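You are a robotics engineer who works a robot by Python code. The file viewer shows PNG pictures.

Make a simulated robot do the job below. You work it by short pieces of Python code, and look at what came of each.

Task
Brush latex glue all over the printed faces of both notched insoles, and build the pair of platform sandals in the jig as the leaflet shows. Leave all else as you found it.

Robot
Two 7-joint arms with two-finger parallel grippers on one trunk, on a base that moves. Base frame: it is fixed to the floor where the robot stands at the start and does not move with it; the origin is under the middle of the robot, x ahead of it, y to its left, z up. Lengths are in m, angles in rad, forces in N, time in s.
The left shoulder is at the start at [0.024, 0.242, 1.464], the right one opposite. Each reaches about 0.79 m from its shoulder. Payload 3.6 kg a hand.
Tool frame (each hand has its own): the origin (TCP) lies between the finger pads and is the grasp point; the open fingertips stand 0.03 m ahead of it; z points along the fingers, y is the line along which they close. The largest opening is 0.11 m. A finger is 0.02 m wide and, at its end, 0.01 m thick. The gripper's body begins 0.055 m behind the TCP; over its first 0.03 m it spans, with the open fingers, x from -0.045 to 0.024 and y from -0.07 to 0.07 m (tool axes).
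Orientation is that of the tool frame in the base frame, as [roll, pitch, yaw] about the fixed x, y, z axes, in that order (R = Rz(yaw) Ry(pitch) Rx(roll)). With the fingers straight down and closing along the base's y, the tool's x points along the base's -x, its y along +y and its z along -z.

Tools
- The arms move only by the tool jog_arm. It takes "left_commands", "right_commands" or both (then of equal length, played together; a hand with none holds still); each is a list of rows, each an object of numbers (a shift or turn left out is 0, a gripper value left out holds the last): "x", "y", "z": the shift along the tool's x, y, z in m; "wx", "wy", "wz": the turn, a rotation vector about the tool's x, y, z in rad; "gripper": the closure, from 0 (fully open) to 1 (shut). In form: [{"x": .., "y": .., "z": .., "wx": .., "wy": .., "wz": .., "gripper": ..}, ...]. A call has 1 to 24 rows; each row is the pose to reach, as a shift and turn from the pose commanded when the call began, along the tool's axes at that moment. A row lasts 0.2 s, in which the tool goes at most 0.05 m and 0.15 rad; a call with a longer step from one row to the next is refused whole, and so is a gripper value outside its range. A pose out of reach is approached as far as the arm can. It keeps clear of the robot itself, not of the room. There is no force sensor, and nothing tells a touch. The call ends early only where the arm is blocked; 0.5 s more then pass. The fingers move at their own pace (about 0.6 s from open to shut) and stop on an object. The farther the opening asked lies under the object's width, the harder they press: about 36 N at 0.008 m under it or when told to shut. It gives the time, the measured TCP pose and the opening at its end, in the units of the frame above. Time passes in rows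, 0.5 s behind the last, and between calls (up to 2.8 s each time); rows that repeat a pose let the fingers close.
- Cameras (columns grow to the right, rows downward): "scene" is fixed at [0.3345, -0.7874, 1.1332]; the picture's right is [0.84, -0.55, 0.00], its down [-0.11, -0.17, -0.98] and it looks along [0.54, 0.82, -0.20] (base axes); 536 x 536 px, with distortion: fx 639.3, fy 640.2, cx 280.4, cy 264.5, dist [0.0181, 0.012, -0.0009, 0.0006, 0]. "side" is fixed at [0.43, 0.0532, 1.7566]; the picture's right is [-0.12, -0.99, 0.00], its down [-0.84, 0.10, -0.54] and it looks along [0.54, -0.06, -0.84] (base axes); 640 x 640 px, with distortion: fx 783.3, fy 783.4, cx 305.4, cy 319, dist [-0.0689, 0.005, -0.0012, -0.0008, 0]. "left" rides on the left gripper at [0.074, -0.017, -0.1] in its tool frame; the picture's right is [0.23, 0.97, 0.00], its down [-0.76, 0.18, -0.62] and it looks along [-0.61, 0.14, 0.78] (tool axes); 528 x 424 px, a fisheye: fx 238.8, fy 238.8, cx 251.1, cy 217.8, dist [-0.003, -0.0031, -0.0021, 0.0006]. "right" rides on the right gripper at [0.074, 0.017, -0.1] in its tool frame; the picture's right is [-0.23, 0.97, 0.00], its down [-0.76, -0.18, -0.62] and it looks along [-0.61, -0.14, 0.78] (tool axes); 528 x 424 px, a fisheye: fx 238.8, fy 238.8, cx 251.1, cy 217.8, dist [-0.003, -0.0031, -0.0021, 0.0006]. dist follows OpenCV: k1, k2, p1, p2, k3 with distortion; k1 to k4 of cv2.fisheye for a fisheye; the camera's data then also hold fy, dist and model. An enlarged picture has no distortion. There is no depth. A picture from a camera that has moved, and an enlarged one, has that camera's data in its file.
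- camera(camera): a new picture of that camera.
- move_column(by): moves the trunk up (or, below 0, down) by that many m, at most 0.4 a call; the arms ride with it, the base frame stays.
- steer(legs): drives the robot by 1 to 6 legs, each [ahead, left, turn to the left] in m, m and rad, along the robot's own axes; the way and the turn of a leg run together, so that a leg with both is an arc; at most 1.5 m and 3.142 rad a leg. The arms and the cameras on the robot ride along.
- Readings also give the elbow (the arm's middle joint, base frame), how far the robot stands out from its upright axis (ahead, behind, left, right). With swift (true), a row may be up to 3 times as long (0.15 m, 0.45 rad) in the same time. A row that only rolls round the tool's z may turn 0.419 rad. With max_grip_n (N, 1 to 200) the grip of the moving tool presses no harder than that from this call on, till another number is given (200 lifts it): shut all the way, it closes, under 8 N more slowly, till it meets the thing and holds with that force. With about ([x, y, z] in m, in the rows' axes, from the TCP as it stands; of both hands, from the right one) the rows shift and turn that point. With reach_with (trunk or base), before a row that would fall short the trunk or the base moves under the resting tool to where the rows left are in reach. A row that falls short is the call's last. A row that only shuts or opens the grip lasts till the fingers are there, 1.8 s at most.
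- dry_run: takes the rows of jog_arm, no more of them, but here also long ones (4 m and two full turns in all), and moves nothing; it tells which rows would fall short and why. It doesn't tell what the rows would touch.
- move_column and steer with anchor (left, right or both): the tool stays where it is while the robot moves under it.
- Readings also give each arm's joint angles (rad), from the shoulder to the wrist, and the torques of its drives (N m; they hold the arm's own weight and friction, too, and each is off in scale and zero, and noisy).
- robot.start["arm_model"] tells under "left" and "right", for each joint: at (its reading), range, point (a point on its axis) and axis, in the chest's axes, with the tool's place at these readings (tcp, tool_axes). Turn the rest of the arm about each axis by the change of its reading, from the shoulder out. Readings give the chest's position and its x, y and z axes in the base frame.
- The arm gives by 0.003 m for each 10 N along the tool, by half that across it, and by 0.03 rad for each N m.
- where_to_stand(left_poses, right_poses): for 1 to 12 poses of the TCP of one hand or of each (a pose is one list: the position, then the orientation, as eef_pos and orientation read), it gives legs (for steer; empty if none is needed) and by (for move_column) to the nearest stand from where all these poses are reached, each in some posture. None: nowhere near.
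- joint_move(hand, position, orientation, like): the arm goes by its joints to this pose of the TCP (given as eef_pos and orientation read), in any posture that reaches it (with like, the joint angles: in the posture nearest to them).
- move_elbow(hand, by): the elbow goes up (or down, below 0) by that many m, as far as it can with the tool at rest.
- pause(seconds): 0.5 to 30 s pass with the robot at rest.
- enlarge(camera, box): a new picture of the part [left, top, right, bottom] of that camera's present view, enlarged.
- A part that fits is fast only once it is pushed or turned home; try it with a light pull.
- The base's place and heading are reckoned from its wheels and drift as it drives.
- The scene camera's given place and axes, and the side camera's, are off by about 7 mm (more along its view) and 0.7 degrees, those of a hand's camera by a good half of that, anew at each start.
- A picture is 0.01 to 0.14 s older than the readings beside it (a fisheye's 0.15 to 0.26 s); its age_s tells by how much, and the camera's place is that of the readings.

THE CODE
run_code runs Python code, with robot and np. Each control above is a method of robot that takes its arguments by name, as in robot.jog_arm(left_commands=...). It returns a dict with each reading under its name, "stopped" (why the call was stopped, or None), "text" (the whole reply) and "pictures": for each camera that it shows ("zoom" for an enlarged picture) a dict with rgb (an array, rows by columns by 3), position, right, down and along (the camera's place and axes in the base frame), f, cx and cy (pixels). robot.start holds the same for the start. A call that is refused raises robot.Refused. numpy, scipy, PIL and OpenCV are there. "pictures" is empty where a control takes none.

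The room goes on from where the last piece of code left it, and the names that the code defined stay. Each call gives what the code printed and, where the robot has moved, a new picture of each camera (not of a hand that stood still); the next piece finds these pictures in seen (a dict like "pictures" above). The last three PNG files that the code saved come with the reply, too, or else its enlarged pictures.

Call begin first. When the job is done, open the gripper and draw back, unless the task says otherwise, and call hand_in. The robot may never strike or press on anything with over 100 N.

Request:
begin()

```text
The code runs in /workdir/runs/start0.
clock: 0.0
left_eef_pos: [0.345, 0.0471, 0.9872]
left_orientation: [-3.141, -0.001, -3.141]
left_gripper_width: 0.11
left_joint angles: [0.188, -0.066, -0.576, 1.531, 0.777, -2.126, 1.316]
left_joint torques: [8.77, -5.02, 0.23, 5.72, -0.01, -0.04, 0.03]
left_elbow: [0.1016, 0.207, 1.1611]
right_eef_pos: [0.4673, -0.2674, 1.0732]
right_orientation: [-3.141, 0.001, -3.139]
right_gripper_width: 0.1101
right_joint angles: [0.49, -0.152, 0.272, 1.456, 1.96, 2.405, 1.967]
right_joint torques: [13.66, -0.82, -0.55, 4.52, 0.0, 0.0, 0.13]
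right_elbow: [0.1919, -0.2039, 1.2036]
trunk travel left (down, up): [-0.578, 0.185]
robot x, y, heading: [0.0009, 0.0015, 0.005]
stands out: [0.523, 0.276, 0.301, 0.338]
chest position: [0.0046, -0.0012, 1.4636]
chest axes: [[0.9999, 0.0, -0.0103], [0.0, 1.0, 0.0001], [0.0103, -0.0001, 0.9999]]
at 0 s; pictures: scene, right, left, side
```

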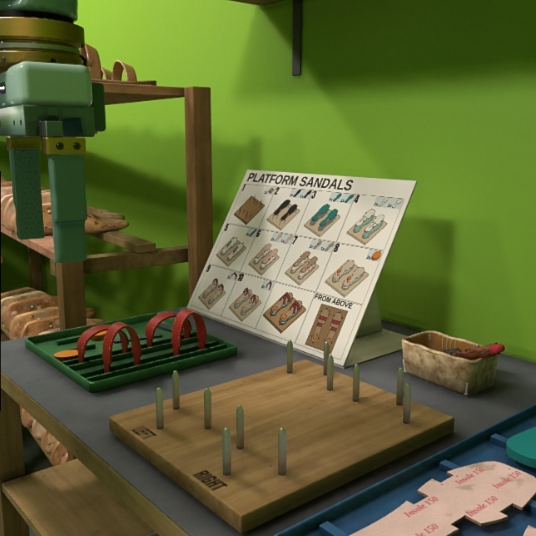

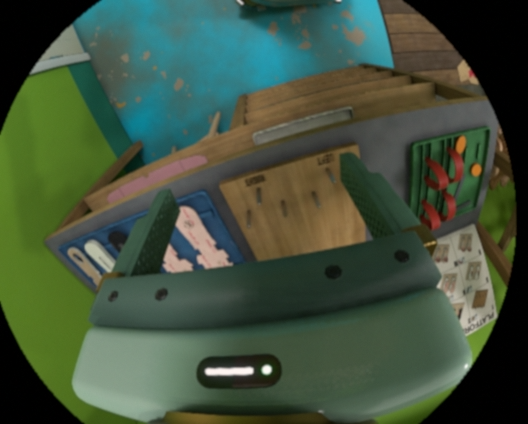

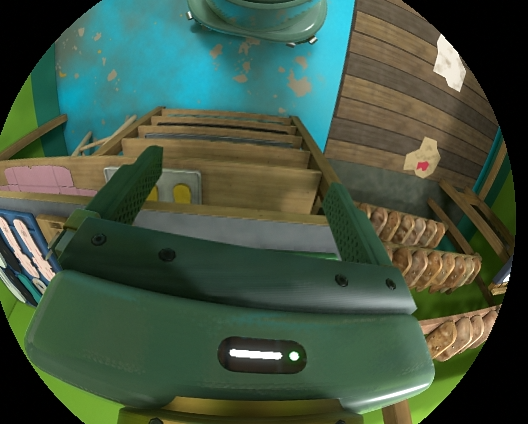

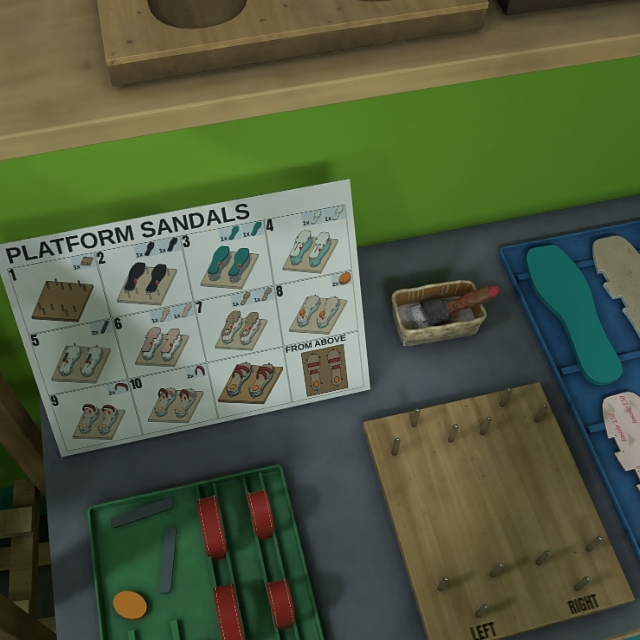

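```python
from PIL import Image
import cv2, json
def save(a,name):
    Image.fromarray(np.asarray(a).astype(np.uint8)).save(name)
print(robot.start.keys())
print(robot.start['arm_model'])
for k,p in robot.start['pictures'].items():
    print(k,{a:b for a,b in p.items() if a!='rgb'})
for i,b in enumerate([[0,220,190,410],[170,180,360,370],[30,320,220,470]]):
    r=robot.enlarge(camera='side',box=b)
    p=r['pictures']['zoom']; print(p['rgb'].shape)
    save(p['rgb'],f'z{i}.png')
```

```text
dict_keys(['stopped', 'text', 'clock', 'left_eef_pos', 'left_orientation', 'left_gripper_width', 'left_joint angles', 'left_joint torques', 'left_elbow', 'right_eef_pos', 'right_orientation', 'right_gripper_width', 'right_joint angles', 'right_joint torques', 'right_elbow', 'trunk travel left (down, up)', 'robot x, y, heading', 'stands out', 'chest position', 'chest axes', 'pictures', 'arm_model'])
{'left': {'at': [0.18902, -0.06562, -0.57596, 1.531, 0.77597, -2.12651, 1.31668], 'range': [[-1.15192, 2.96706], [-0.40143, 2.56563], [-2.56563, 2.56563], [0.03491, 2.51327], [-2.86234, 2.86234], [-2.86234, 2.86234], [-3.00197, 3.00197]], 'point': [[0.0195, 0.1738, 0.0002], [0.0195, 0.2418, 0.0002], [0.0371, 0.2357, -0.0915], [0.1019, 0.2055, -0.2999], [0.1824, 0.1539, -0.3145], [0.3437, 0.0471, -0.2843], [0.3443, 0.0471, -0.3393]], 'axis': [[0.0, -1.0, 0.0001], [0.9821, 0.0, 0.1883], [-0.1879, 0.0656, 0.98], [-0.5453, -0.8368, -0.0486], [-0.8237, 0.5457, -0.1539], [-0.8432, -0.2177, 0.4915], [-0.0103, 0.0001, 1.0]], 'slides': [False, False, False, False, False, False, False], 'tcp': [0.3457, 0.047, -0.4743], 'tool_axes': [[-1.0, 0.0, -0.0103], [0.0, 1.0, -0.0001], [0.0103, -0.0001, -1.0]]}, 'right': {'at': [0.49026, -0.15167, 0.27157, 1.45543, 1.95948, 2.40471, 1.96681], 'range': [[-1.15192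, 2.96706], [-0.40143, 2.56563], [-2.56563, 2.56563], [0.03491, 2.51327], [-2.86234, 2.86234], [-2.86234, 2.86234], [-3.00197, 3.00197]], 'point': [[0.0195, -0.1736, 0.0003], [0.0195, -0.2416, 0.0003], [0.0631, -0.2275, -0.0813], [0.1901, -0.2022, -0.2596], [0.2852, -0.2196, -0.2572], [0.4647, -0.2678, -0.1956], [0.4653, -0.2678, -0.2506]], 'axis': [[0.0, -1.0, 0.0001], [-0.8821, 0.0, -0.4711], [0.4657, 0.151, -0.872], [-0.1681, -0.9523, -0.2547], [0.9167, -0.2461, 0.3149], [0.8042, 0.3342, -0.4916], [0.0106, 0.0002, -0.9999]], 'slides': [False, False, False, False, False, False, False], 'tcp': [0.4667, -0.2678, -0.3856], 'tool_axes': [[-0.9999, 0.0, -0.0106], [0.0, 1.0, 0.0002], [0.0106, 0.0002, -0.9999]]}}
scene {'position': array([ 0.3345, -0.7874,  1.1332]), 'right': array([ 0.8364, -0.5482,  0.    ]), 'down': array([-0.1092, -0.1667, -0.9799]), 'along': array([ 0.5372,  0.8196, -0.1993]), 'f': 639.3, 'cx': 280.4, 'cy': 264.5, 'fy': 640.2, 'dist': array([ 0.0181,  0.012 , -0.0009,  0.0006,  0.    ]), 'model': 'radial', 'age_s': 0.094}
right {'position': array([ 0.3937, -0.2517,  1.1744]), 'right': array([ 0.2265,  0.974 , -0.    ]), 'down': array([ 0.7627, -0.1774,  0.622 ]), 'along': array([ 0.6058, -0.141 , -0.7831]), 'f': 238.8, 'cx': 251.1, 'cy': 217.8, 'fy': 238.8, 'dist': array([-0.003 , -0.0031, -0.0021,  0.0006]), 'model': 'fisheye', 'age_s': 0.183}
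left {'position': array([0.2707, 0.0299, 1.0855]), 'right': array([-0.2251,  0.9743, -0.001 ]), 'down': array([0.7627, 0.1769, 0.6221]), 'along': array([ 0.6062,  0.1393, -0.783 ]), 'f': 238.8, 'cx': 251.1, 'cy': 217.8, 'fy': 238.8, 'dist': array([-0.003 , -0.0031, -0.0021,  0.0006]), 'model': 'fisheye', 'age_s': 0.221}
side {'position': array([0.43  , 0.0532, 1.7566]), 'right': array([-0.1176, -0.9931,  0.    ]), 'down': array([-0.8355,  0.0989, -0.5405]), 'along': array([ 0.5367, -0.0636, -0.8414]), 'f': 783.3, 'cx': 305.4, 'cy': 319.0, 'fy': 783.4, 'dist': array([-0.0689,  0.005 , -0.0012, -0.0008,  0.    ]), 'model': 'radial', 'age_s': 0.101}
(640, 640, 3)
(640, 640, 3)
(640, 640, 3)
at 0 s; pictures: z0.png, z1.png, z2.png
```

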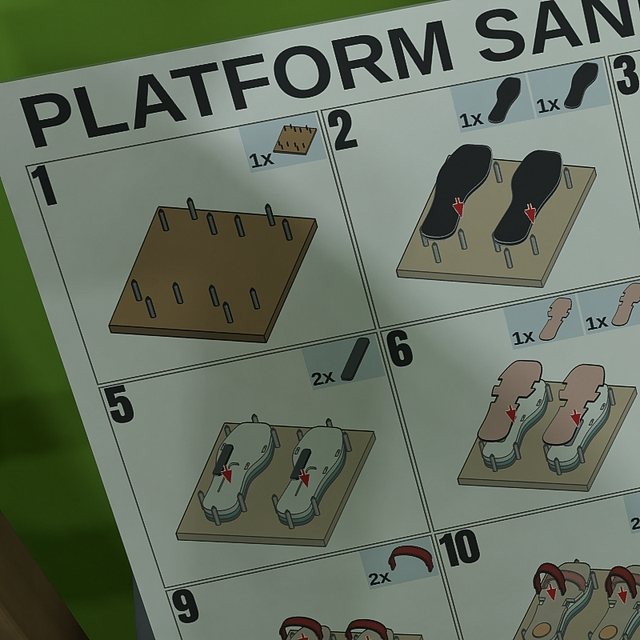

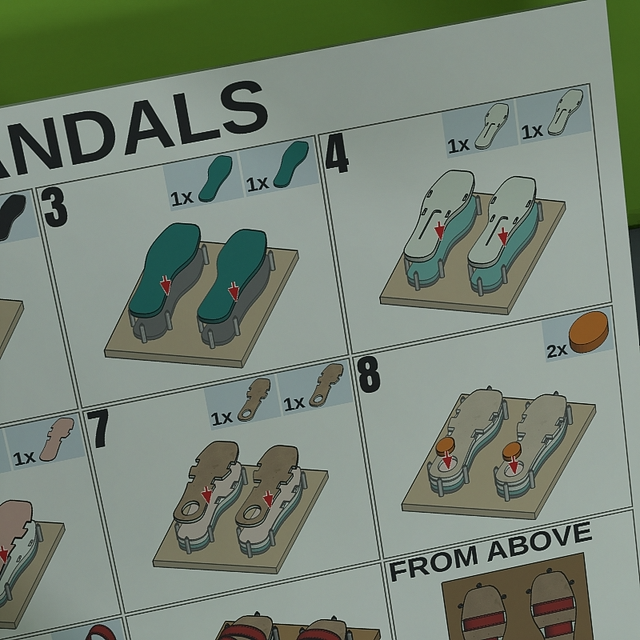

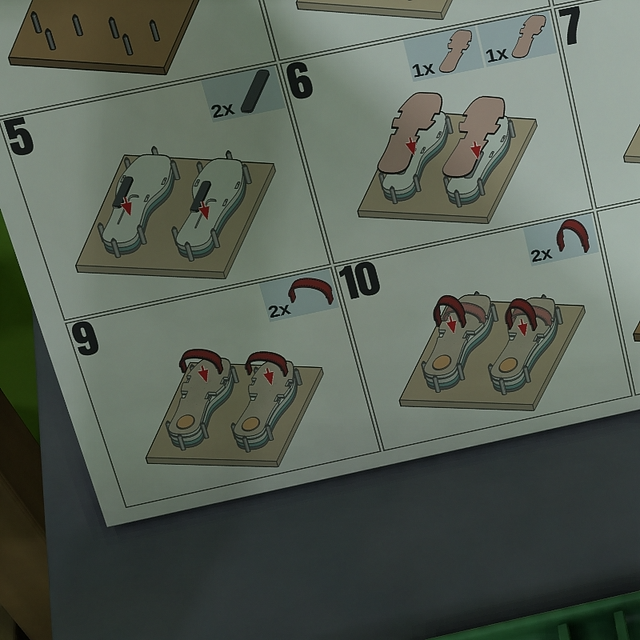

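```python
def zoom(cam,b,name):
    r=robot.enlarge(camera=cam,box=b)
    p=r['pictures']['zoom']; save(p['rgb'],name); return p
zoom('side',[200,310,380,420],'z0.png')
zoom('side',[280,320,370,410],'z1.png')
zoom('side',[370,250,520,400],'z2.png')
```

```text
at 0 s; pictures: z0.png, z1.png, z2.png
```

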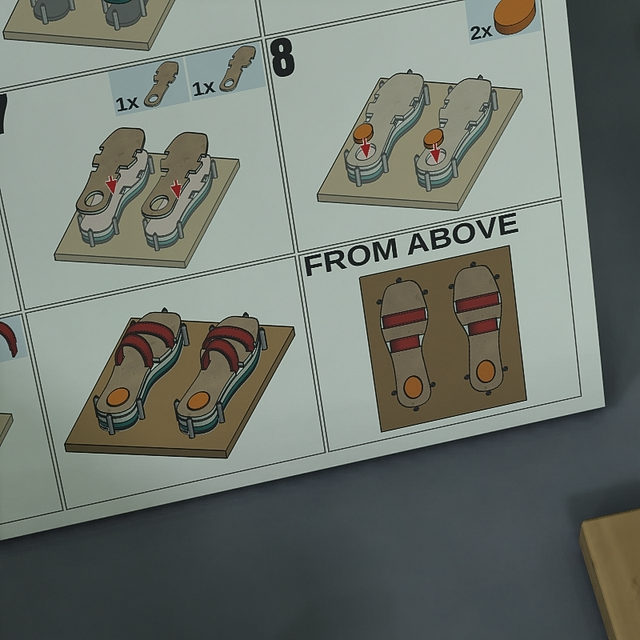

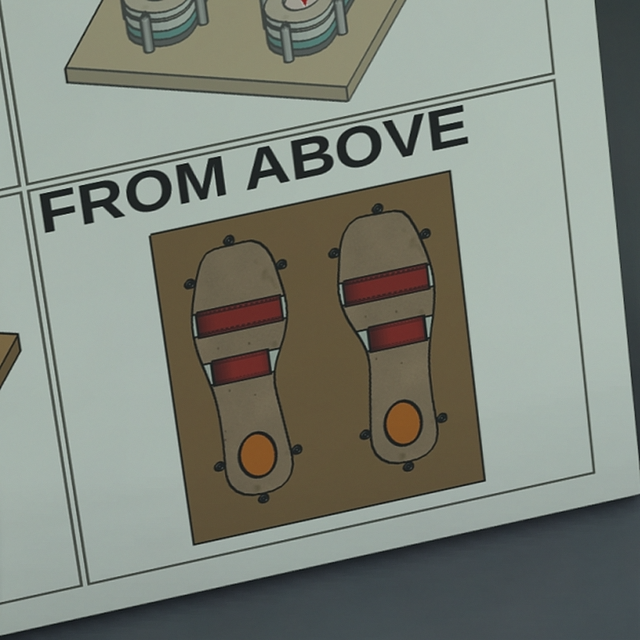

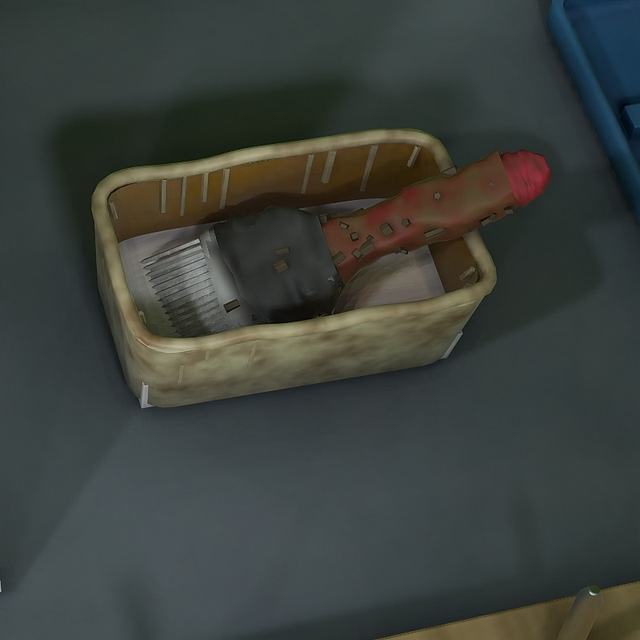

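```python
zoom('side',[80,420,330,640],'z0.png')
zoom('side',[360,360,640,640],'z1.png')
zoom('side',[460,200,640,520],'z2.png')
```

```text
at 0 s; pictures: z0.png, z1.png, z2.png
```

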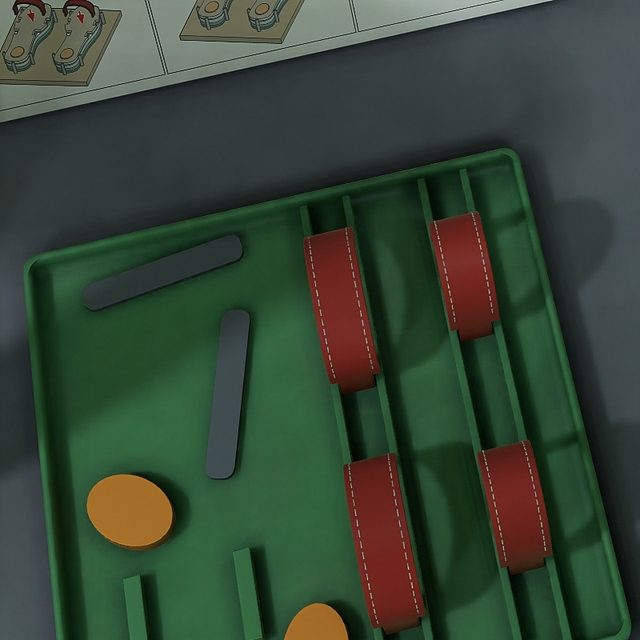

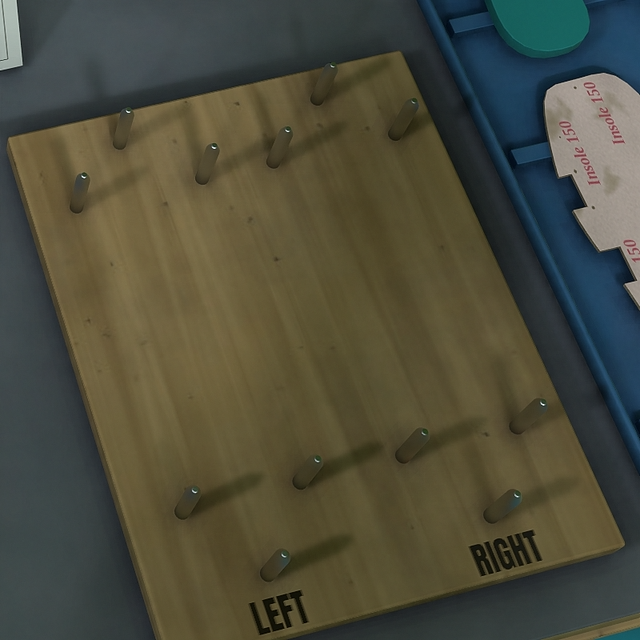

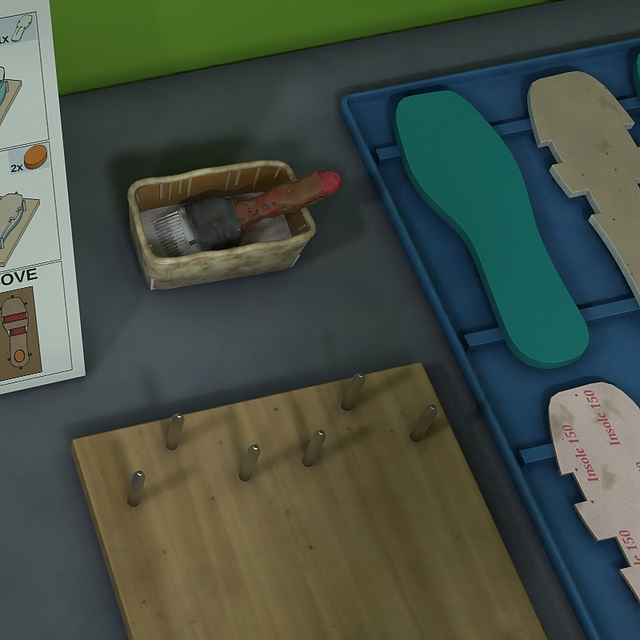

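```python
zoom('side',[110,295,205,390],'z0.png')
zoom('side',[190,275,290,375],'z1.png')
zoom('side',[260,195,360,295],'z2.png')
```

```text
at 0 s; pictures: z0.png, z1.png, z2.png
```

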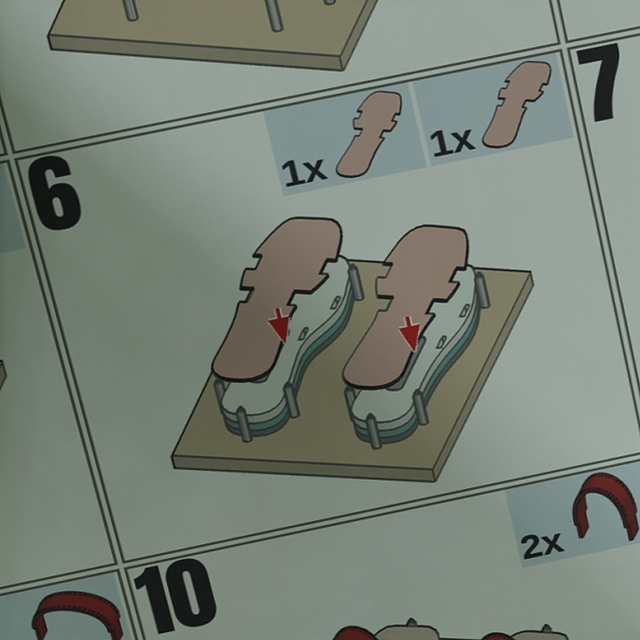

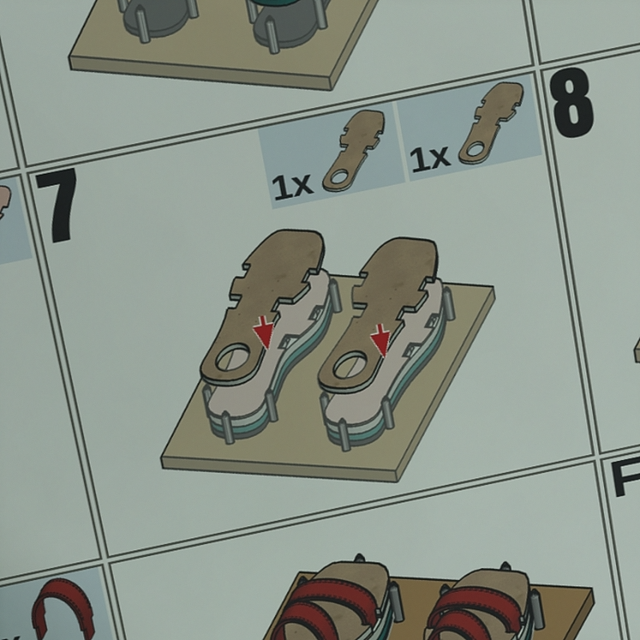

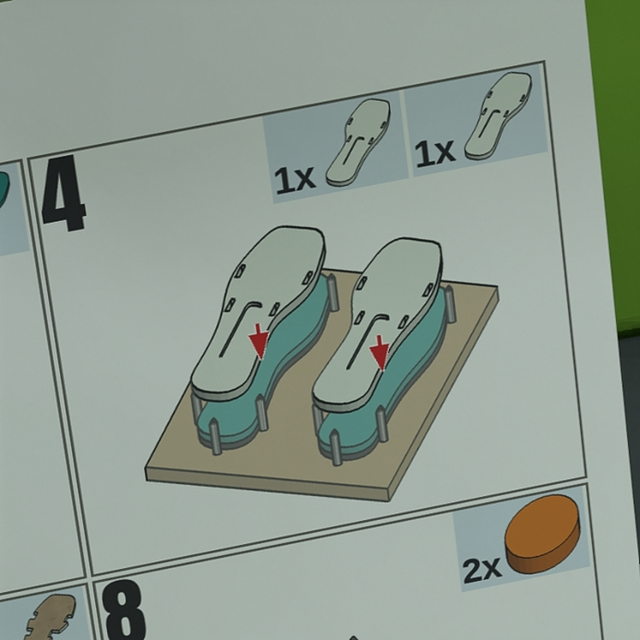

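```python
zoom('side',[25,310,125,410],'z0.png')
zoom('side',[45,365,145,465],'z1.png')
zoom('side',[125,350,225,450],'z2.png')
```

```text
at 0 s; pictures: z0.png, z1.png, z2.png
```

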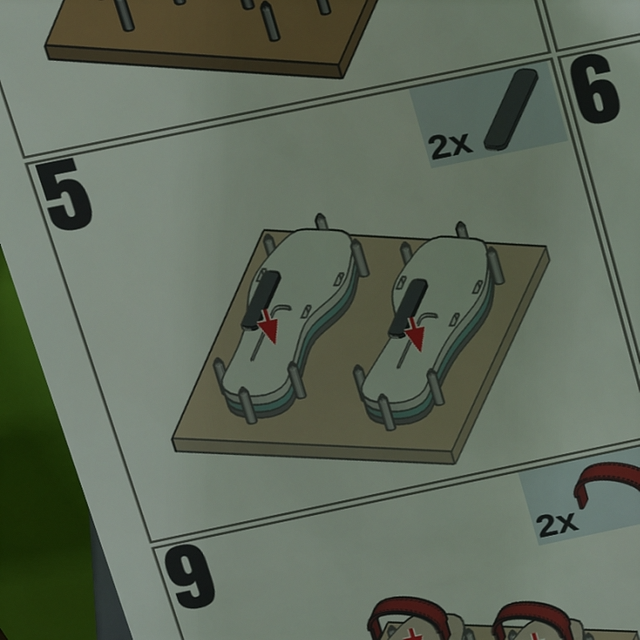

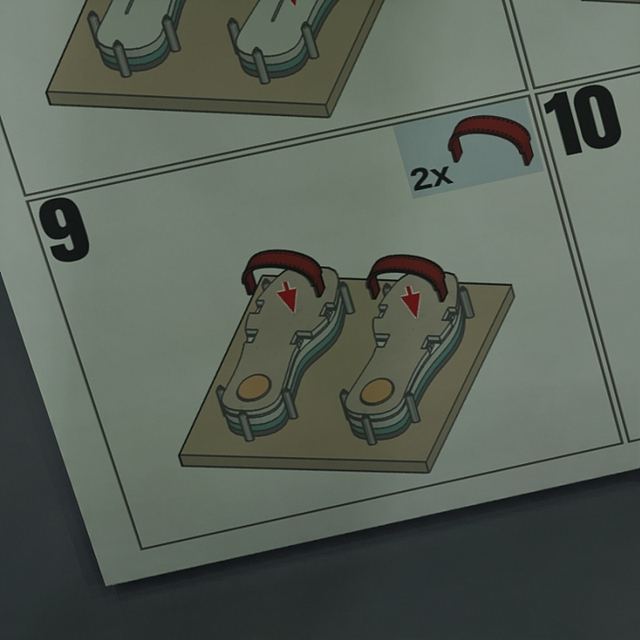

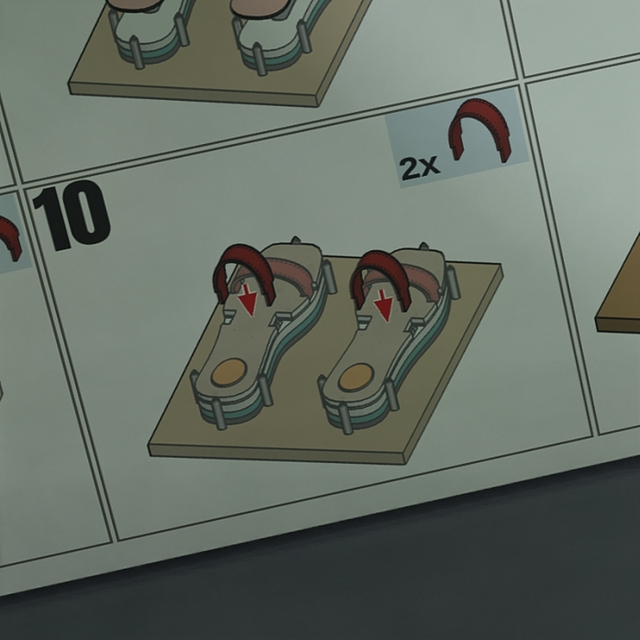

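```python
from scipy.spatial.transform import Rotation as Rot
from scipy.optimize import least_squares
np.set_printoptions(precision=4,suppress=True,linewidth=160)
def K(p): return np.array([[p['f'],0,p['cx']],[0,p.get('fy',p['f']),p['cy']],[0,0,1.]])
def Rc(p):
    M=np.array([p['right'],p['down'],p['along']],float).T
    u,s,vt=np.linalg.svd(M); return u@vt
def rays(p,uv):
    uv=np.asarray(uv,float).reshape(-1,1,2)
    m=p.get('model')
    if m=='fisheye':
        d=np.array(p['dist'],float)
        xd=(uv[:,0,0]-p['cx'])/p['f']; yd=(uv[:,0,1]-p['cy'])/p.get('fy',p['f'])
        rd=np.hypot(xd,yd); th=rd.copy()
        for _ in range(12):
            th=rd/(1+d[0]*th**2+d[1]*th**4+d[2]*th**6+d[3]*th**8)
        s=np.sin(th)/np.maximum(rd,1e-9)
        v=np.c_[xd*s,yd*s,np.cos(th)]
    else:
        d=np.array(p['dist'],float) if 'dist' in p and p['dist'] is not None else np.zeros(5)
        n=cv2.undistortPoints(uv,K(p),d).reshape(-1,2)
        v=np.c_[n,np.ones(len(n))]; v/=np.linalg.norm(v,axis=1)[:,None]
    return v@Rc(p).T
def proj(p,X):
    X=np.asarray(X,float).reshape(-1,3)
    c=(X-np.array(p['position']))@Rc(p)
    if p.get('model')=='fisheye':
        d=np.array(p['dist'],float)
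        r=np.hypot(c[:,0],c[:,1]); th=np.arctan2(r,c[:,2])
        rd=th*(1+d[0]*th**2+d[1]*th**4+d[2]*th**6+d[3]*th**8)
        s=rd/np.maximum(r,1e-12)
        return np.c_[p['cx']+p['f']*c[:,0]*s,p['cy']+p.get('fy',p['f'])*c[:,1]*s]
    d=np.array(p['dist'],float) if 'dist' in p and p['dist'] is not None else np.zeros(5)
    x=c[:,0]/c[:,2]; y=c[:,1]/c[:,2]; r2=x*x+y*y
    k=1+d[0]*r2+d[1]*r2**2+d[4]*r2**3
    xd=x*k+2*d[2]*x*y+d[3]*(r2+2*x*x); yd=y*k+d[2]*(r2+2*y*y)+2*d[3]*x*y
    return np.c_[p['cx']+p['f']*xd,p['cy']+p.get('fy',p['f'])*yd]
def onz(p,uv,z):
    v=rays(p,uv); o=np.array(p['position']); t=(z-o[2])/v[:,2]
    return o+v*t[:,None]
def tri(obs):
    A=np.zeros((3,3)); b=np.zeros(3); L=[]
    for p,uv in obs:
        v=rays(p,uv)[0]; o=np.array(p['position']); M=np.eye(3)-np.outer(v,v); A+=M; b+=M@o; L.append((M,o))
    X=np.linalg.solve(A,b)
    return X,[round(float(np.linalg.norm(M@(X-o))),4) for M,o in L]
S=robot.start['pictures']
sd,sc=S['side'],S['scene']
print(tri([(sd,(363,421)),(sc,(298,363))]))
print(tri([(sd,(539,383)),(sc,(454,418))]))
print(tri([(sd,(633,599)),(sc,(242,518))]))
print('pins')
for a,b in [((398,438),(290,340)),((417,409),(326,341)),((457,425),(357,363)),((510,388),(401,367)),((547,405),(408,383)),((602,537),(282,427)),((590,577),(226,427)),((549,551),(240,406)),((503,563),(207,388)),((488,605),(159,387)),((448,577),(175,370))]:
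    print(tri([(sd,a),(sc,b)]))
p=zoom('scene',[90,300,470,536],'z0.png'); print({a:b for a,b in p.items() if a!='rgb'})
zoom('scene',[10,270,250,420],'z1.png')
zoom('scene',[330,310,536,536],'z2.png')
```

```text
(array([ 0.8499, -0.0691,  0.8138]), [0.0131, 0.0131])
(array([ 0.886 , -0.3204,  0.8133]), [0.0047, 0.0047])
(array([ 0.5867, -0.3552,  0.8115]), [0.0077, 0.0077])
pins
(array([ 0.8053, -0.1043,  0.8634]), [0.007, 0.007])
(array([ 0.8421, -0.1353,  0.8638]), [0.0064, 0.0064])
(array([ 0.8344, -0.1924,  0.8458]), [0.0061, 0.0061])
(array([ 0.8584, -0.2606,  0.8628]), [0.0056, 0.0056])
(array([ 0.8292, -0.3019,  0.8627]), [0.0053, 0.0053])
(array([ 0.6517, -0.3185,  0.8638]), [0.0074, 0.0074])
(array([ 0.6076, -0.2906,  0.8643]), [0.0082, 0.0082])
(array([ 0.6438, -0.2527,  0.8625]), [0.0077, 0.0077])
(array([ 0.6359, -0.1957,  0.8644]), [0.0086, 0.0086])
(array([ 0.5919, -0.168 ,  0.8657]), [0.0087, 0.0087])
(array([ 0.6278, -0.13  ,  0.8658]), [0.0088, 0.0088])
{'position': array([ 0.3345, -0.7874,  1.1332]), 'right': array([ 0.8364, -0.5482,  0.    ]), 'down': array([-0.1092, -0.1667, -0.9799]), 'along': array([ 0.5372,  0.8196, -0.1993]), 'f': 903.1, 'cx': 268.6, 'cy': 141.3, 'age_s': 0.094}
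at 0 s; pictures: z0.png, z1.png, z2.png
```

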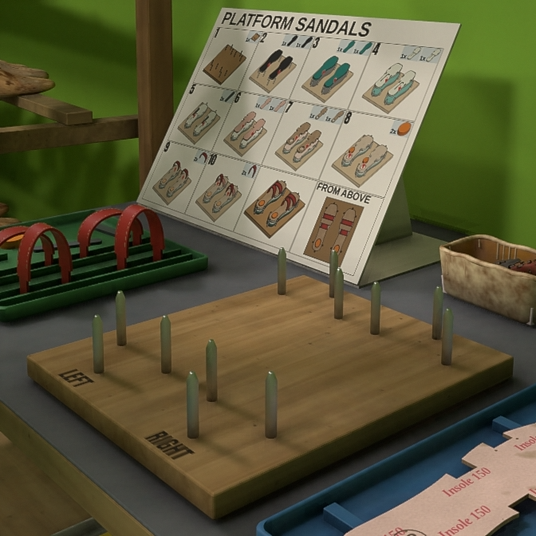

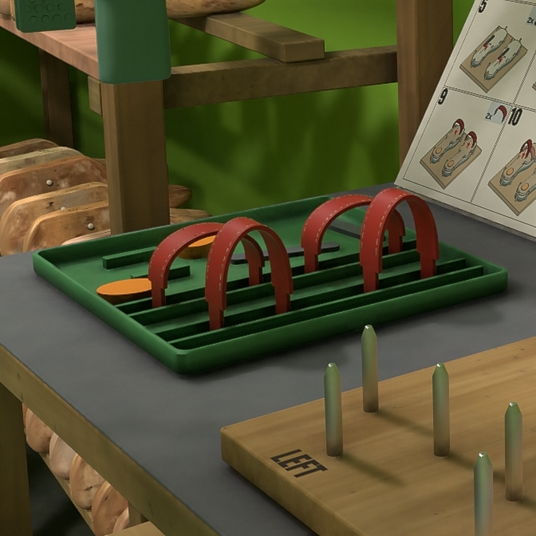

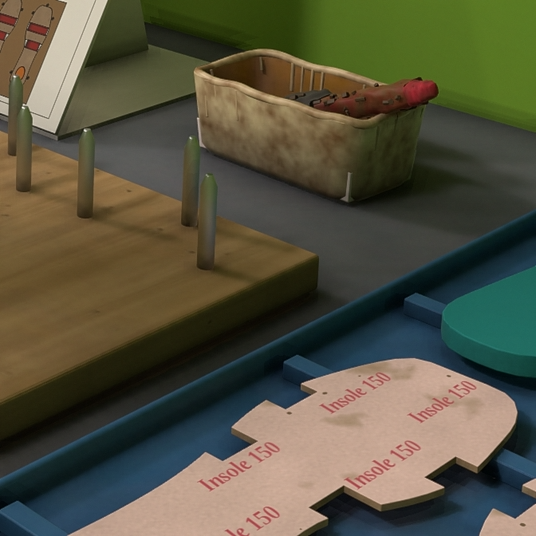

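```python
import pickle,os,time
ST={'r':robot.start}
def upd(r):
    if 'left_eef_pos' in r: ST['r']=r
    return r
def pose(h,r=None):
    r=r or ST['r']
    return np.array(r[h+'_eef_pos'],float), Rot.from_euler('xyz',r[h+'_orientation']).as_matrix()
def Rz(a): return Rot.from_euler('z',a).as_matrix()
def Ry(a): return Rot.from_euler('y',a).as_matrix()
def Rx(a): return Rot.from_euler('x',a).as_matrix()
R0=np.diag([-1.,1,-1])
def DOWN(yaw=0,tilt=0): return Rz(yaw)@Ry(tilt)@R0   # tilt>0: fingers point back toward the robot
def eul(R): return Rot.from_matrix(R).as_euler('xyz')
def mkrows(p0,Ra,wps,step=0.04,rstep=0.13):
    rows=[]; pc,Rcur=p0,Ra
    for w in wps:
        p1=np.array(w[0],float); R1=w[1] if w[1] is not None else Rcur
        g=w[2] if len(w)>2 else None
        st=w[3] if len(w)>3 else step
        rv=Rot.from_matrix(Rcur.T@R1).as_rotvec()
        n=max(1,int(np.ceil(np.linalg.norm(p1-pc)/st-1e-9)),int(np.ceil(np.linalg.norm(rv)/rstep-1e-9)))
        for i in range(1,n+1):
            rows.append((pc+(p1-pc)*i/n,Rcur@Rot.from_rotvec(rv*i/n).as_matrix(),g))
        pc,Rcur=p1,R1
    return rows
def rel(p0,Ra,rows):
    out=[]
    for p,R,g in rows:
        d=Ra.T@(p-p0); w=Rot.from_matrix(Ra.T@R).as_rotvec()
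        o=dict(x=float(d[0]),y=float(d[1]),z=float(d[2]),wx=float(w[0]),wy=float(w[1]),wz=float(w[2]))
        if g is not None: o['gripper']=float(g)
        out.append(o)
    return out
def path(h,wps,step=0.04,rstep=0.13,verbose=True,**kw):
    p0,Ra=pose(h); rows=mkrows(p0,Ra,wps,step,rstep)
    while rows:
        ch,rows=rows[:22],rows[22:]
        r=upd(robot.jog_arm(**{h+'_commands':rel(p0,Ra,ch)},**kw))
        p0,Ra=ch[-1][0],ch[-1][1]
        pm,Rm=pose(h)
        e=np.linalg.norm(pm-p0)
        if r['stopped'] or e>0.01:
            print('!! stopped',r['stopped'],'err',pm-p0); print(r['text'][:600]); break
    if verbose: print(h,'at',pm,'err mm',np.round((pm-p0)*1000,1),'rot err',np.round(Rot.from_matrix(Rm@Ra.T).as_rotvec(),3),'w',r[h+'_gripper_width'],'t',r['clock'])
    return r
def go(h,p,R=None,g=None,**kw): return path(h,[(p,R,g)],**kw)
def dry(h,wps):
    p0,Ra=pose(h)
    r=robot.dry_run(**{h+'_commands':rel(p0,Ra,[(np.array(w[0],float),w[1],None) for w in wps])})
    return r['text']
print(dry('right',[((0.55,-0.55,1.15),DOWN(0,0.3))]))
print(dry('right',[((0.55,-0.55,1.15),DOWN(0,0.0))]))
r=robot.where_to_stand(right_poses=[[0.62,-0.2,0.85,*eul(DOWN())],[0.65,-0.8,0.85,*eul(DOWN())],[0.95,-0.45,0.85,*eul(DOWN())],[0.95,-0.8,0.85,*eul(DOWN())]]); print(r['text'])
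```

```text
right hand would fall short: row 1 (row 1: the arm is stretched; short by 0.092 m and 0.087 rad; no clear posture reaches the last pose from here; it does with the base 0.1 m ahead and 0.0 to the left and the trunk moved by -0.15; with reach_with the robot looks for a place from which the rows are in reach)
right hand would fall short: row 1 (row 1: the arm is stretched; short by 0.029 m and 0.0 rad; the last pose is in reach with the trunk moved by -0.1 m; with reach_with the robot looks for a place from which the rows are in reach)
legs: [[0.225, -0.45, 0.0], [0.0, 0.0, 0.524]]
by: -0.5
at 0 s; pictures: scene, side
```

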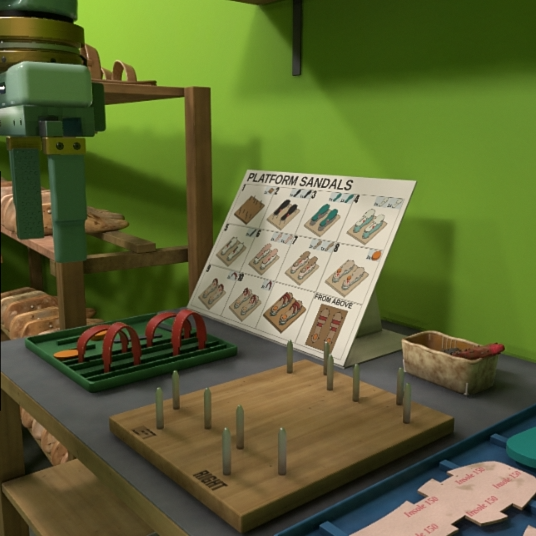

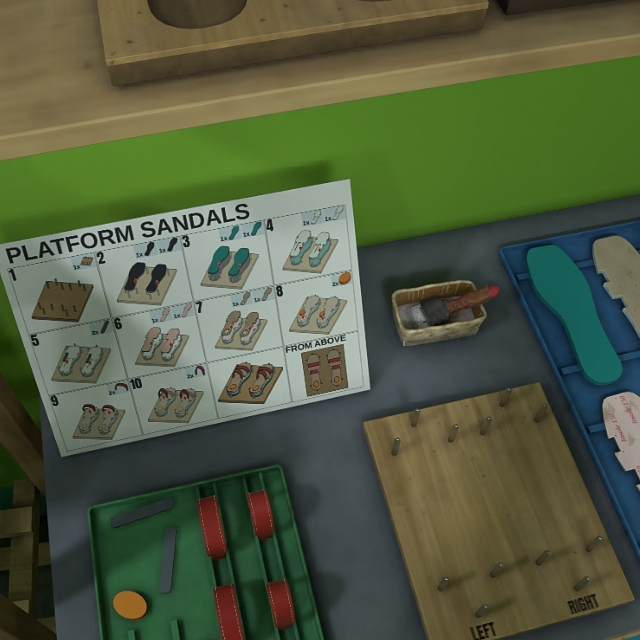

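```python
print(dry('right',[((0.48,-0.48,1.10),DOWN(-0.8,-0.25))]))
r=go('right',(0.48,-0.48,1.10),DOWN(-0.8,-0.25))
print(r['text'])
```

```text
every row is in reach
right at [ 0.4782 -0.4798  1.1013] err mm [-1.8  0.2  1.3] rot err [-0.003  0.    -0.002] w 0.1101 t 2.0
clock: 2.0
left_eef_pos: [0.3453, 0.0474, 0.9868]
left_orientation: [-3.141, -0.001, -3.141]
left_gripper_width: 0.11
left_joint angles: [0.19, -0.065, -0.576, 1.527, 0.775, -2.122, 1.316]
left_joint torques: [8.82, -5.17, 0.35, 5.76, 0.01, -0.04, 0.03]
left_elbow: [0.1036, 0.2038, 1.1658]
right_eef_pos: [0.4782, -0.4798, 1.1013]
right_orientation: [-3.139, 0.252, 2.34]
right_gripper_width: 0.1101
right_joint angles: [0.628, 0.042, 0.663, 1.367, 2.103, 1.995, 2.585]
right_joint torques: [13.88, 3.95, -1.38, 5.04, -0.03, -0.25, 0.08]
right_elbow: [0.2234, -0.2729, 1.2258]
right joints allow a turn about the tool's z of: [0.524, -6.109]
trunk travel left (down, up): [-0.578, 0.185]
robot x, y, heading: [0.0009, 0.0015, 0.005]
stands out: [0.537, 0.276, 0.302, 0.537]
chest position: [0.0045, -0.0007, 1.4638]
chest axes: [[0.9999, 0.0, -0.0102], [0.0, 1.0, -0.0003], [0.0102, 0.0003, 0.9999]]
at 2 s; pictures: scene, right, side
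```

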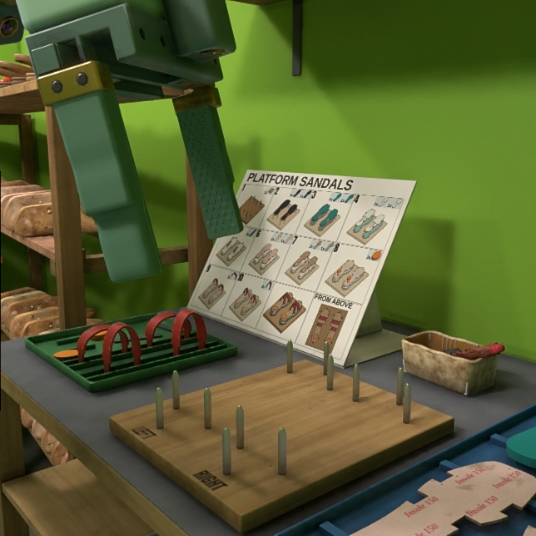

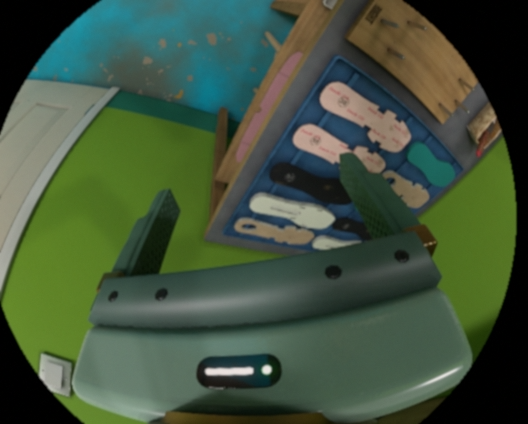

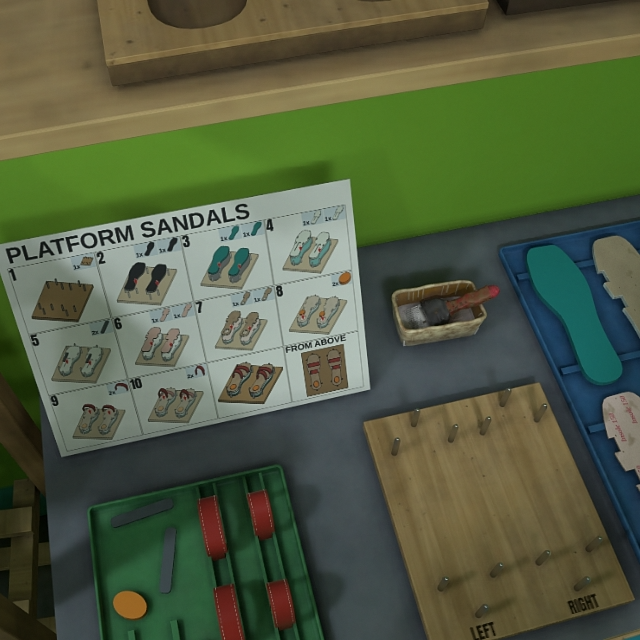

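```python
def ortho(p,x0,x1,y0,y1,z,res=0.001,grid=0.1):
    # image: up = +x, left = +y
    xs=np.arange(x1,x0,-res); ys=np.arange(y1,y0,-res)
    X,Y=np.meshgrid(xs,ys,indexing='ij')
    P=np.c_[X.ravel(),Y.ravel(),np.full(X.size,z)]
    uv=proj(p,P).reshape(*X.shape,2).astype(np.float32)
    im=cv2.remap(np.ascontiguousarray(p['rgb']),uv[...,0],uv[...,1],cv2.INTER_CUBIC)
    if grid:
        im=im.copy()
        for gx in np.arange(np.ceil(x0/grid)*grid,x1,grid):
            r_=int(round((x1-gx)/res)); cv2.line(im,(0,r_),(12,r_),(255,255,0),1); cv2.putText(im,f'{gx:.2f}',(14,r_+4),0,0.35,(255,255,0),1)
            for gy in np.arange(np.ceil(y0/grid)*grid,y1,grid):
                c_=int(round((y1-gy)/res)); cv2.drawMarker(im,(c_,r_),(255,255,0),cv2.MARKER_CROSS,5,1)
        for gy in np.arange(np.ceil(y0/grid)*grid,y1,grid):
            c_=int(round((y1-gy)/res)); cv2.putText(im,f'{gy:.2f}',(c_-15,12),0,0.35,(255,255,0),1)
    return im
p=zoom('right',[190,0,490,300],'z0.png'); print({a:b for a,b in p.items() if a!='rgb'},p['rgb'].shape)
save(ortho(seen['right'],0.3,1.3,-1.3,0.0,0.8,0.0015),'z1.png')
save(ortho(seen['side'],0.4,1.3,-0.7,0.5,0.8,0.0015),'z2.png')
```

```text
{'position': array([ 0.4238, -0.3977,  1.1798]), 'right': array([0.8531, 0.5187, 0.0556]), 'down': array([ 0.2776, -0.5417,  0.7934]), 'along': array([ 0.4417, -0.6615, -0.6061]), 'f': 193.0, 'cx': 114.1, 'cy': 413.6, 'age_s': 0.205} (528, 528, 3)
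at 2 s; pictures: z0.png, z1.png, z2.png
```

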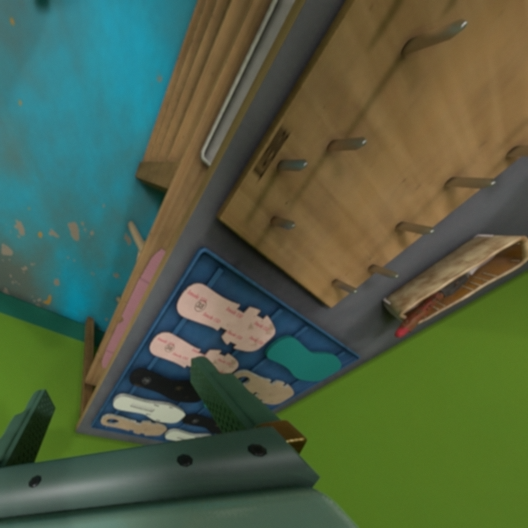

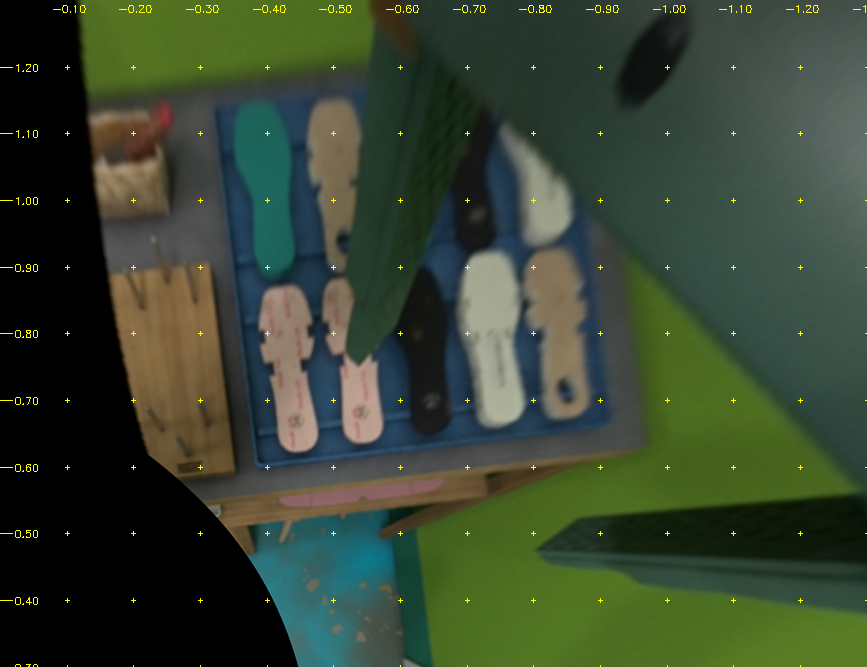

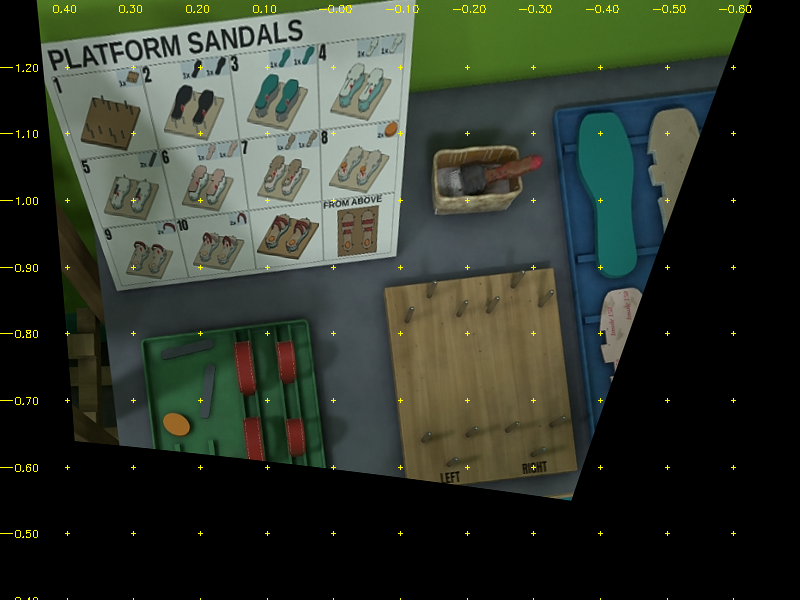

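```python
go('right',(0.47,-0.30,1.12),DOWN(0.0,0))
go('left',(0.45,0.18,1.12),DOWN(0.0,0))
def status():
    r=ST['r']
    for k in ['clock','left_eef_pos','left_joint angles','left_elbow','right_eef_pos','right_joint angles','right_elbow','trunk travel left (down, up)','robot x, y, heading','stands out','chest position','chest axes']: print(k,r.get(k))
r=upd(robot.move_column(by=-0.2,anchor='both')); print(r['stopped']); status()
```

```text
right at [ 0.4705 -0.3009  1.1203] err mm [ 0.5 -0.9  0.3] rot err [ 0.003 -0.002 -0.004] w 0.1101 t 4.0
left at [0.4511 0.1804 1.1201] err mm [1.1 0.4 0.1] rot err [-0.003  0.001 -0.002] w 0.11 t 5.8
None
clock 6.4
left_eef_pos [0.4512, 0.1803, 1.1198]
left_joint angles [0.456, -0.195, 0.007, 1.616, 1.093, -2.861, 1.278]
left_elbow [0.1795, 0.1775, 1.1963]
right_eef_pos [0.471, -0.3008, 1.1208]
right_joint angles [0.538, -0.009, 0.199, 1.522, 1.817, 2.766, 1.716]
right_elbow [0.2058, -0.2448, 1.2089]
trunk travel left (down, up) [-0.576, 0.187]
robot x, y, heading [0.0009, 0.0015, 0.005]
stands out [0.52, 0.276, 0.304, 0.371]
chest position [0.0046, 0.0, 1.4619]
chest axes [[0.9999, 0.0, -0.0105], [0.0, 1.0, 0.0002], [0.0105, -0.0002, 0.9999]]
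at 6 s; pictures: scene, right, left, side
```

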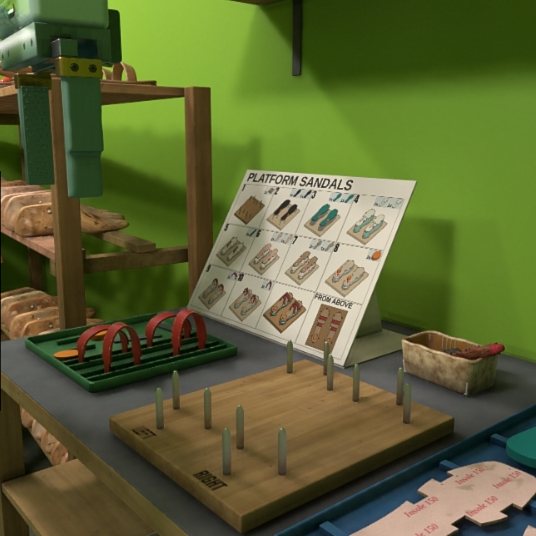

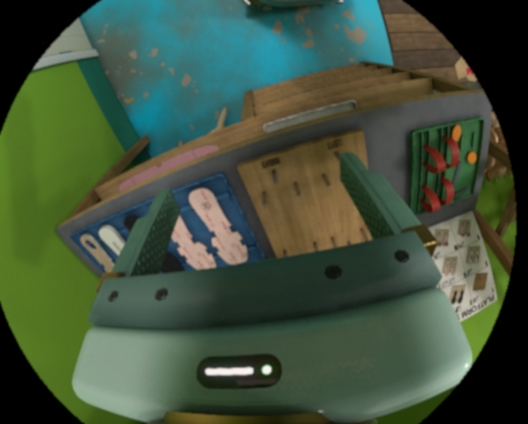

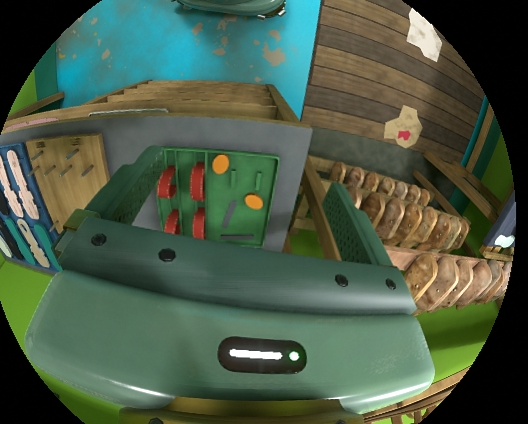

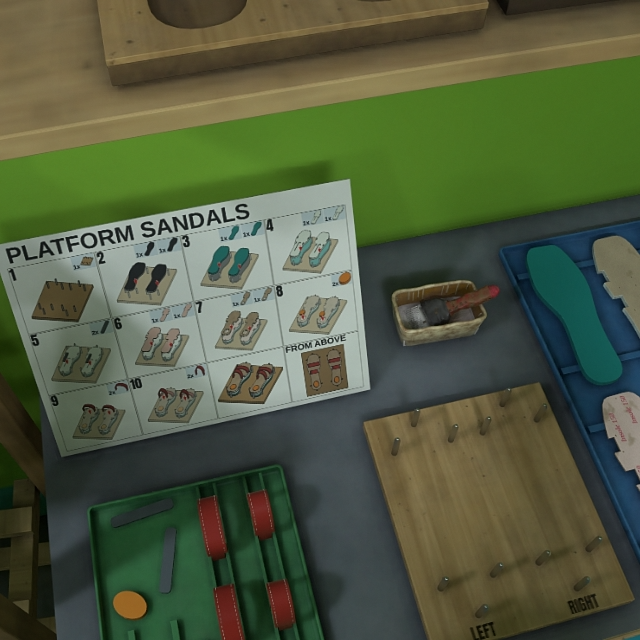

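```python
AM=robot.start['arm_model']
def chest(r=None):
    r=r or ST['r']; M=np.array(r['chest axes'],float).T; u,s,vt=np.linalg.svd(M)
    return np.array(r['chest position'],float),u@vt
def fk(h,q,ch=None,allp=False):
    m=AM[h]; R=np.eye(3); t=np.zeros(3); pts=[]
    for i in range(7):
        a=np.array(m['axis'][i]); a=a/np.linalg.norm(a); c=np.array(m['point'][i])
        pts.append(R@c+t)
        Ri=Rot.from_rotvec(a*(q[i]-m['at'][i])).as_matrix()
        t=t+R@(c-Ri@c); R=R@Ri
    cp,cR=ch or chest()
    p=cp+cR@(R@np.array(m['tcp'])+t); Rt=cR@R@np.array(m['tool_axes']).T
    if allp: return p,Rt,[cp+cR@x for x in pts]
    return p,Rt
for h in ['left','right']:
    p,R=fk(h,ST['r'][h+'_joint angles']); print(p,eul(R),pose(h)[0])
go('left',(0.38,0.2,1.08),DOWN(0.0,-0.3))
go('right',(0.40,-0.28,1.08),DOWN(0.0,-0.3))
for b in [-0.1,-0.1,-0.1]:
    r=upd(robot.move_column(by=b)); print(r['stopped']); status()
```

```text
[0.45   0.1804 1.1184] [-3.1416 -0.0008 -3.1416] [0.4512 0.1803 1.1198]
[ 0.4708 -0.3003  1.1202] [3.1389 0.0027 3.1385] [ 0.471  -0.3008  1.1208]
left at [0.3793 0.2002 1.0777] err mm [-0.7  0.2 -2.3] rot err [ 0.004 -0.005 -0.001] w 0.11 t 7.5
right at [ 0.3985 -0.281   1.0798] err mm [-1.5 -1.  -0.2] rot err [0.005 0.003 0.005] w 0.1101 t 9.0
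None
clock 10.8
left_eef_pos [0.3785, 0.2002, 0.9808]
left_joint angles [0.059, 0.166, -0.258, 2.08, 0.864, -2.206, 1.089]
left_elbow [0.0676, 0.2866, 1.0547]
right_eef_pos [0.3993, -0.2811, 0.9807]
right_joint angles [0.11, -0.099, 0.206, 2.005, 2.314, 2.21, 2.122]
right_elbow [0.0877, -0.2177, 1.0551]
trunk travel left (down, up) [-0.476, 0.287]
robot x, y, heading [0.0009, 0.0015, 0.005]
stands out [0.426, 0.276, 0.345, 0.351]
chest position [0.0125, 0.0009, 1.3626]
chest axes [[0.9993, 0.0, -0.0361], [0.0, 1.0, 0.0], [0.0361, 0.0, 0.9993]]
None
clock 12.6
left_eef_pos [0.3785, 0.2, 0.8806]
left_joint angles [0.054, 0.169, -0.258, 2.145, 0.86, -2.222, 1.103]
left_elbow [0.0697, 0.2878, 0.9514]
right_eef_pos [0.4003, -0.2816, 0.8802]
right_joint angles [0.106, -0.096, 0.202, 2.072, 2.316, 2.229, 2.115]
right_elbow [0.0878, -0.2169, 0.9521]
trunk travel left (down, up) [-0.376, 0.387]
robot x, y, heading [0.0009, 0.0015, 0.005]
stands out [0.426, 0.276, 0.346, 0.351]
chest position [0.032, -0.0008, 1.263]
chest axes [[0.9961, 0.0, -0.088], [0.0, 1.0, -0.0001], [0.088, 0.0001, 0.9961]]
None
clock 14.4
left_eef_pos [0.379, 0.1994, 0.7801]
left_joint angles [0.045, 0.173, -0.258, 2.238, 0.841, -2.231, 1.11]
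left_elbow [0.0733, 0.2888, 0.8516]
right_eef_pos [0.4007, -0.2798, 0.7812]
right_joint angles [0.098, -0.096, 0.202, 2.171, 2.323, 2.25, 2.103]
right_elbow [0.0894, -0.2172, 0.8487]
trunk travel left (down, up) [-0.276, 0.487]
robot x, y, heading [0.0008, 0.0015, 0.005]
stands out [0.426, 0.276, 0.347, 0.351]
chest position [0.0601, 0.0001, 1.1639]
chest axes [[0.9856, 0.0, -0.1692], [0.0, 1.0, -0.0001], [0.1692, 0.0001, 0.9856]]
at 14 s; pictures: scene, right, left, side
```

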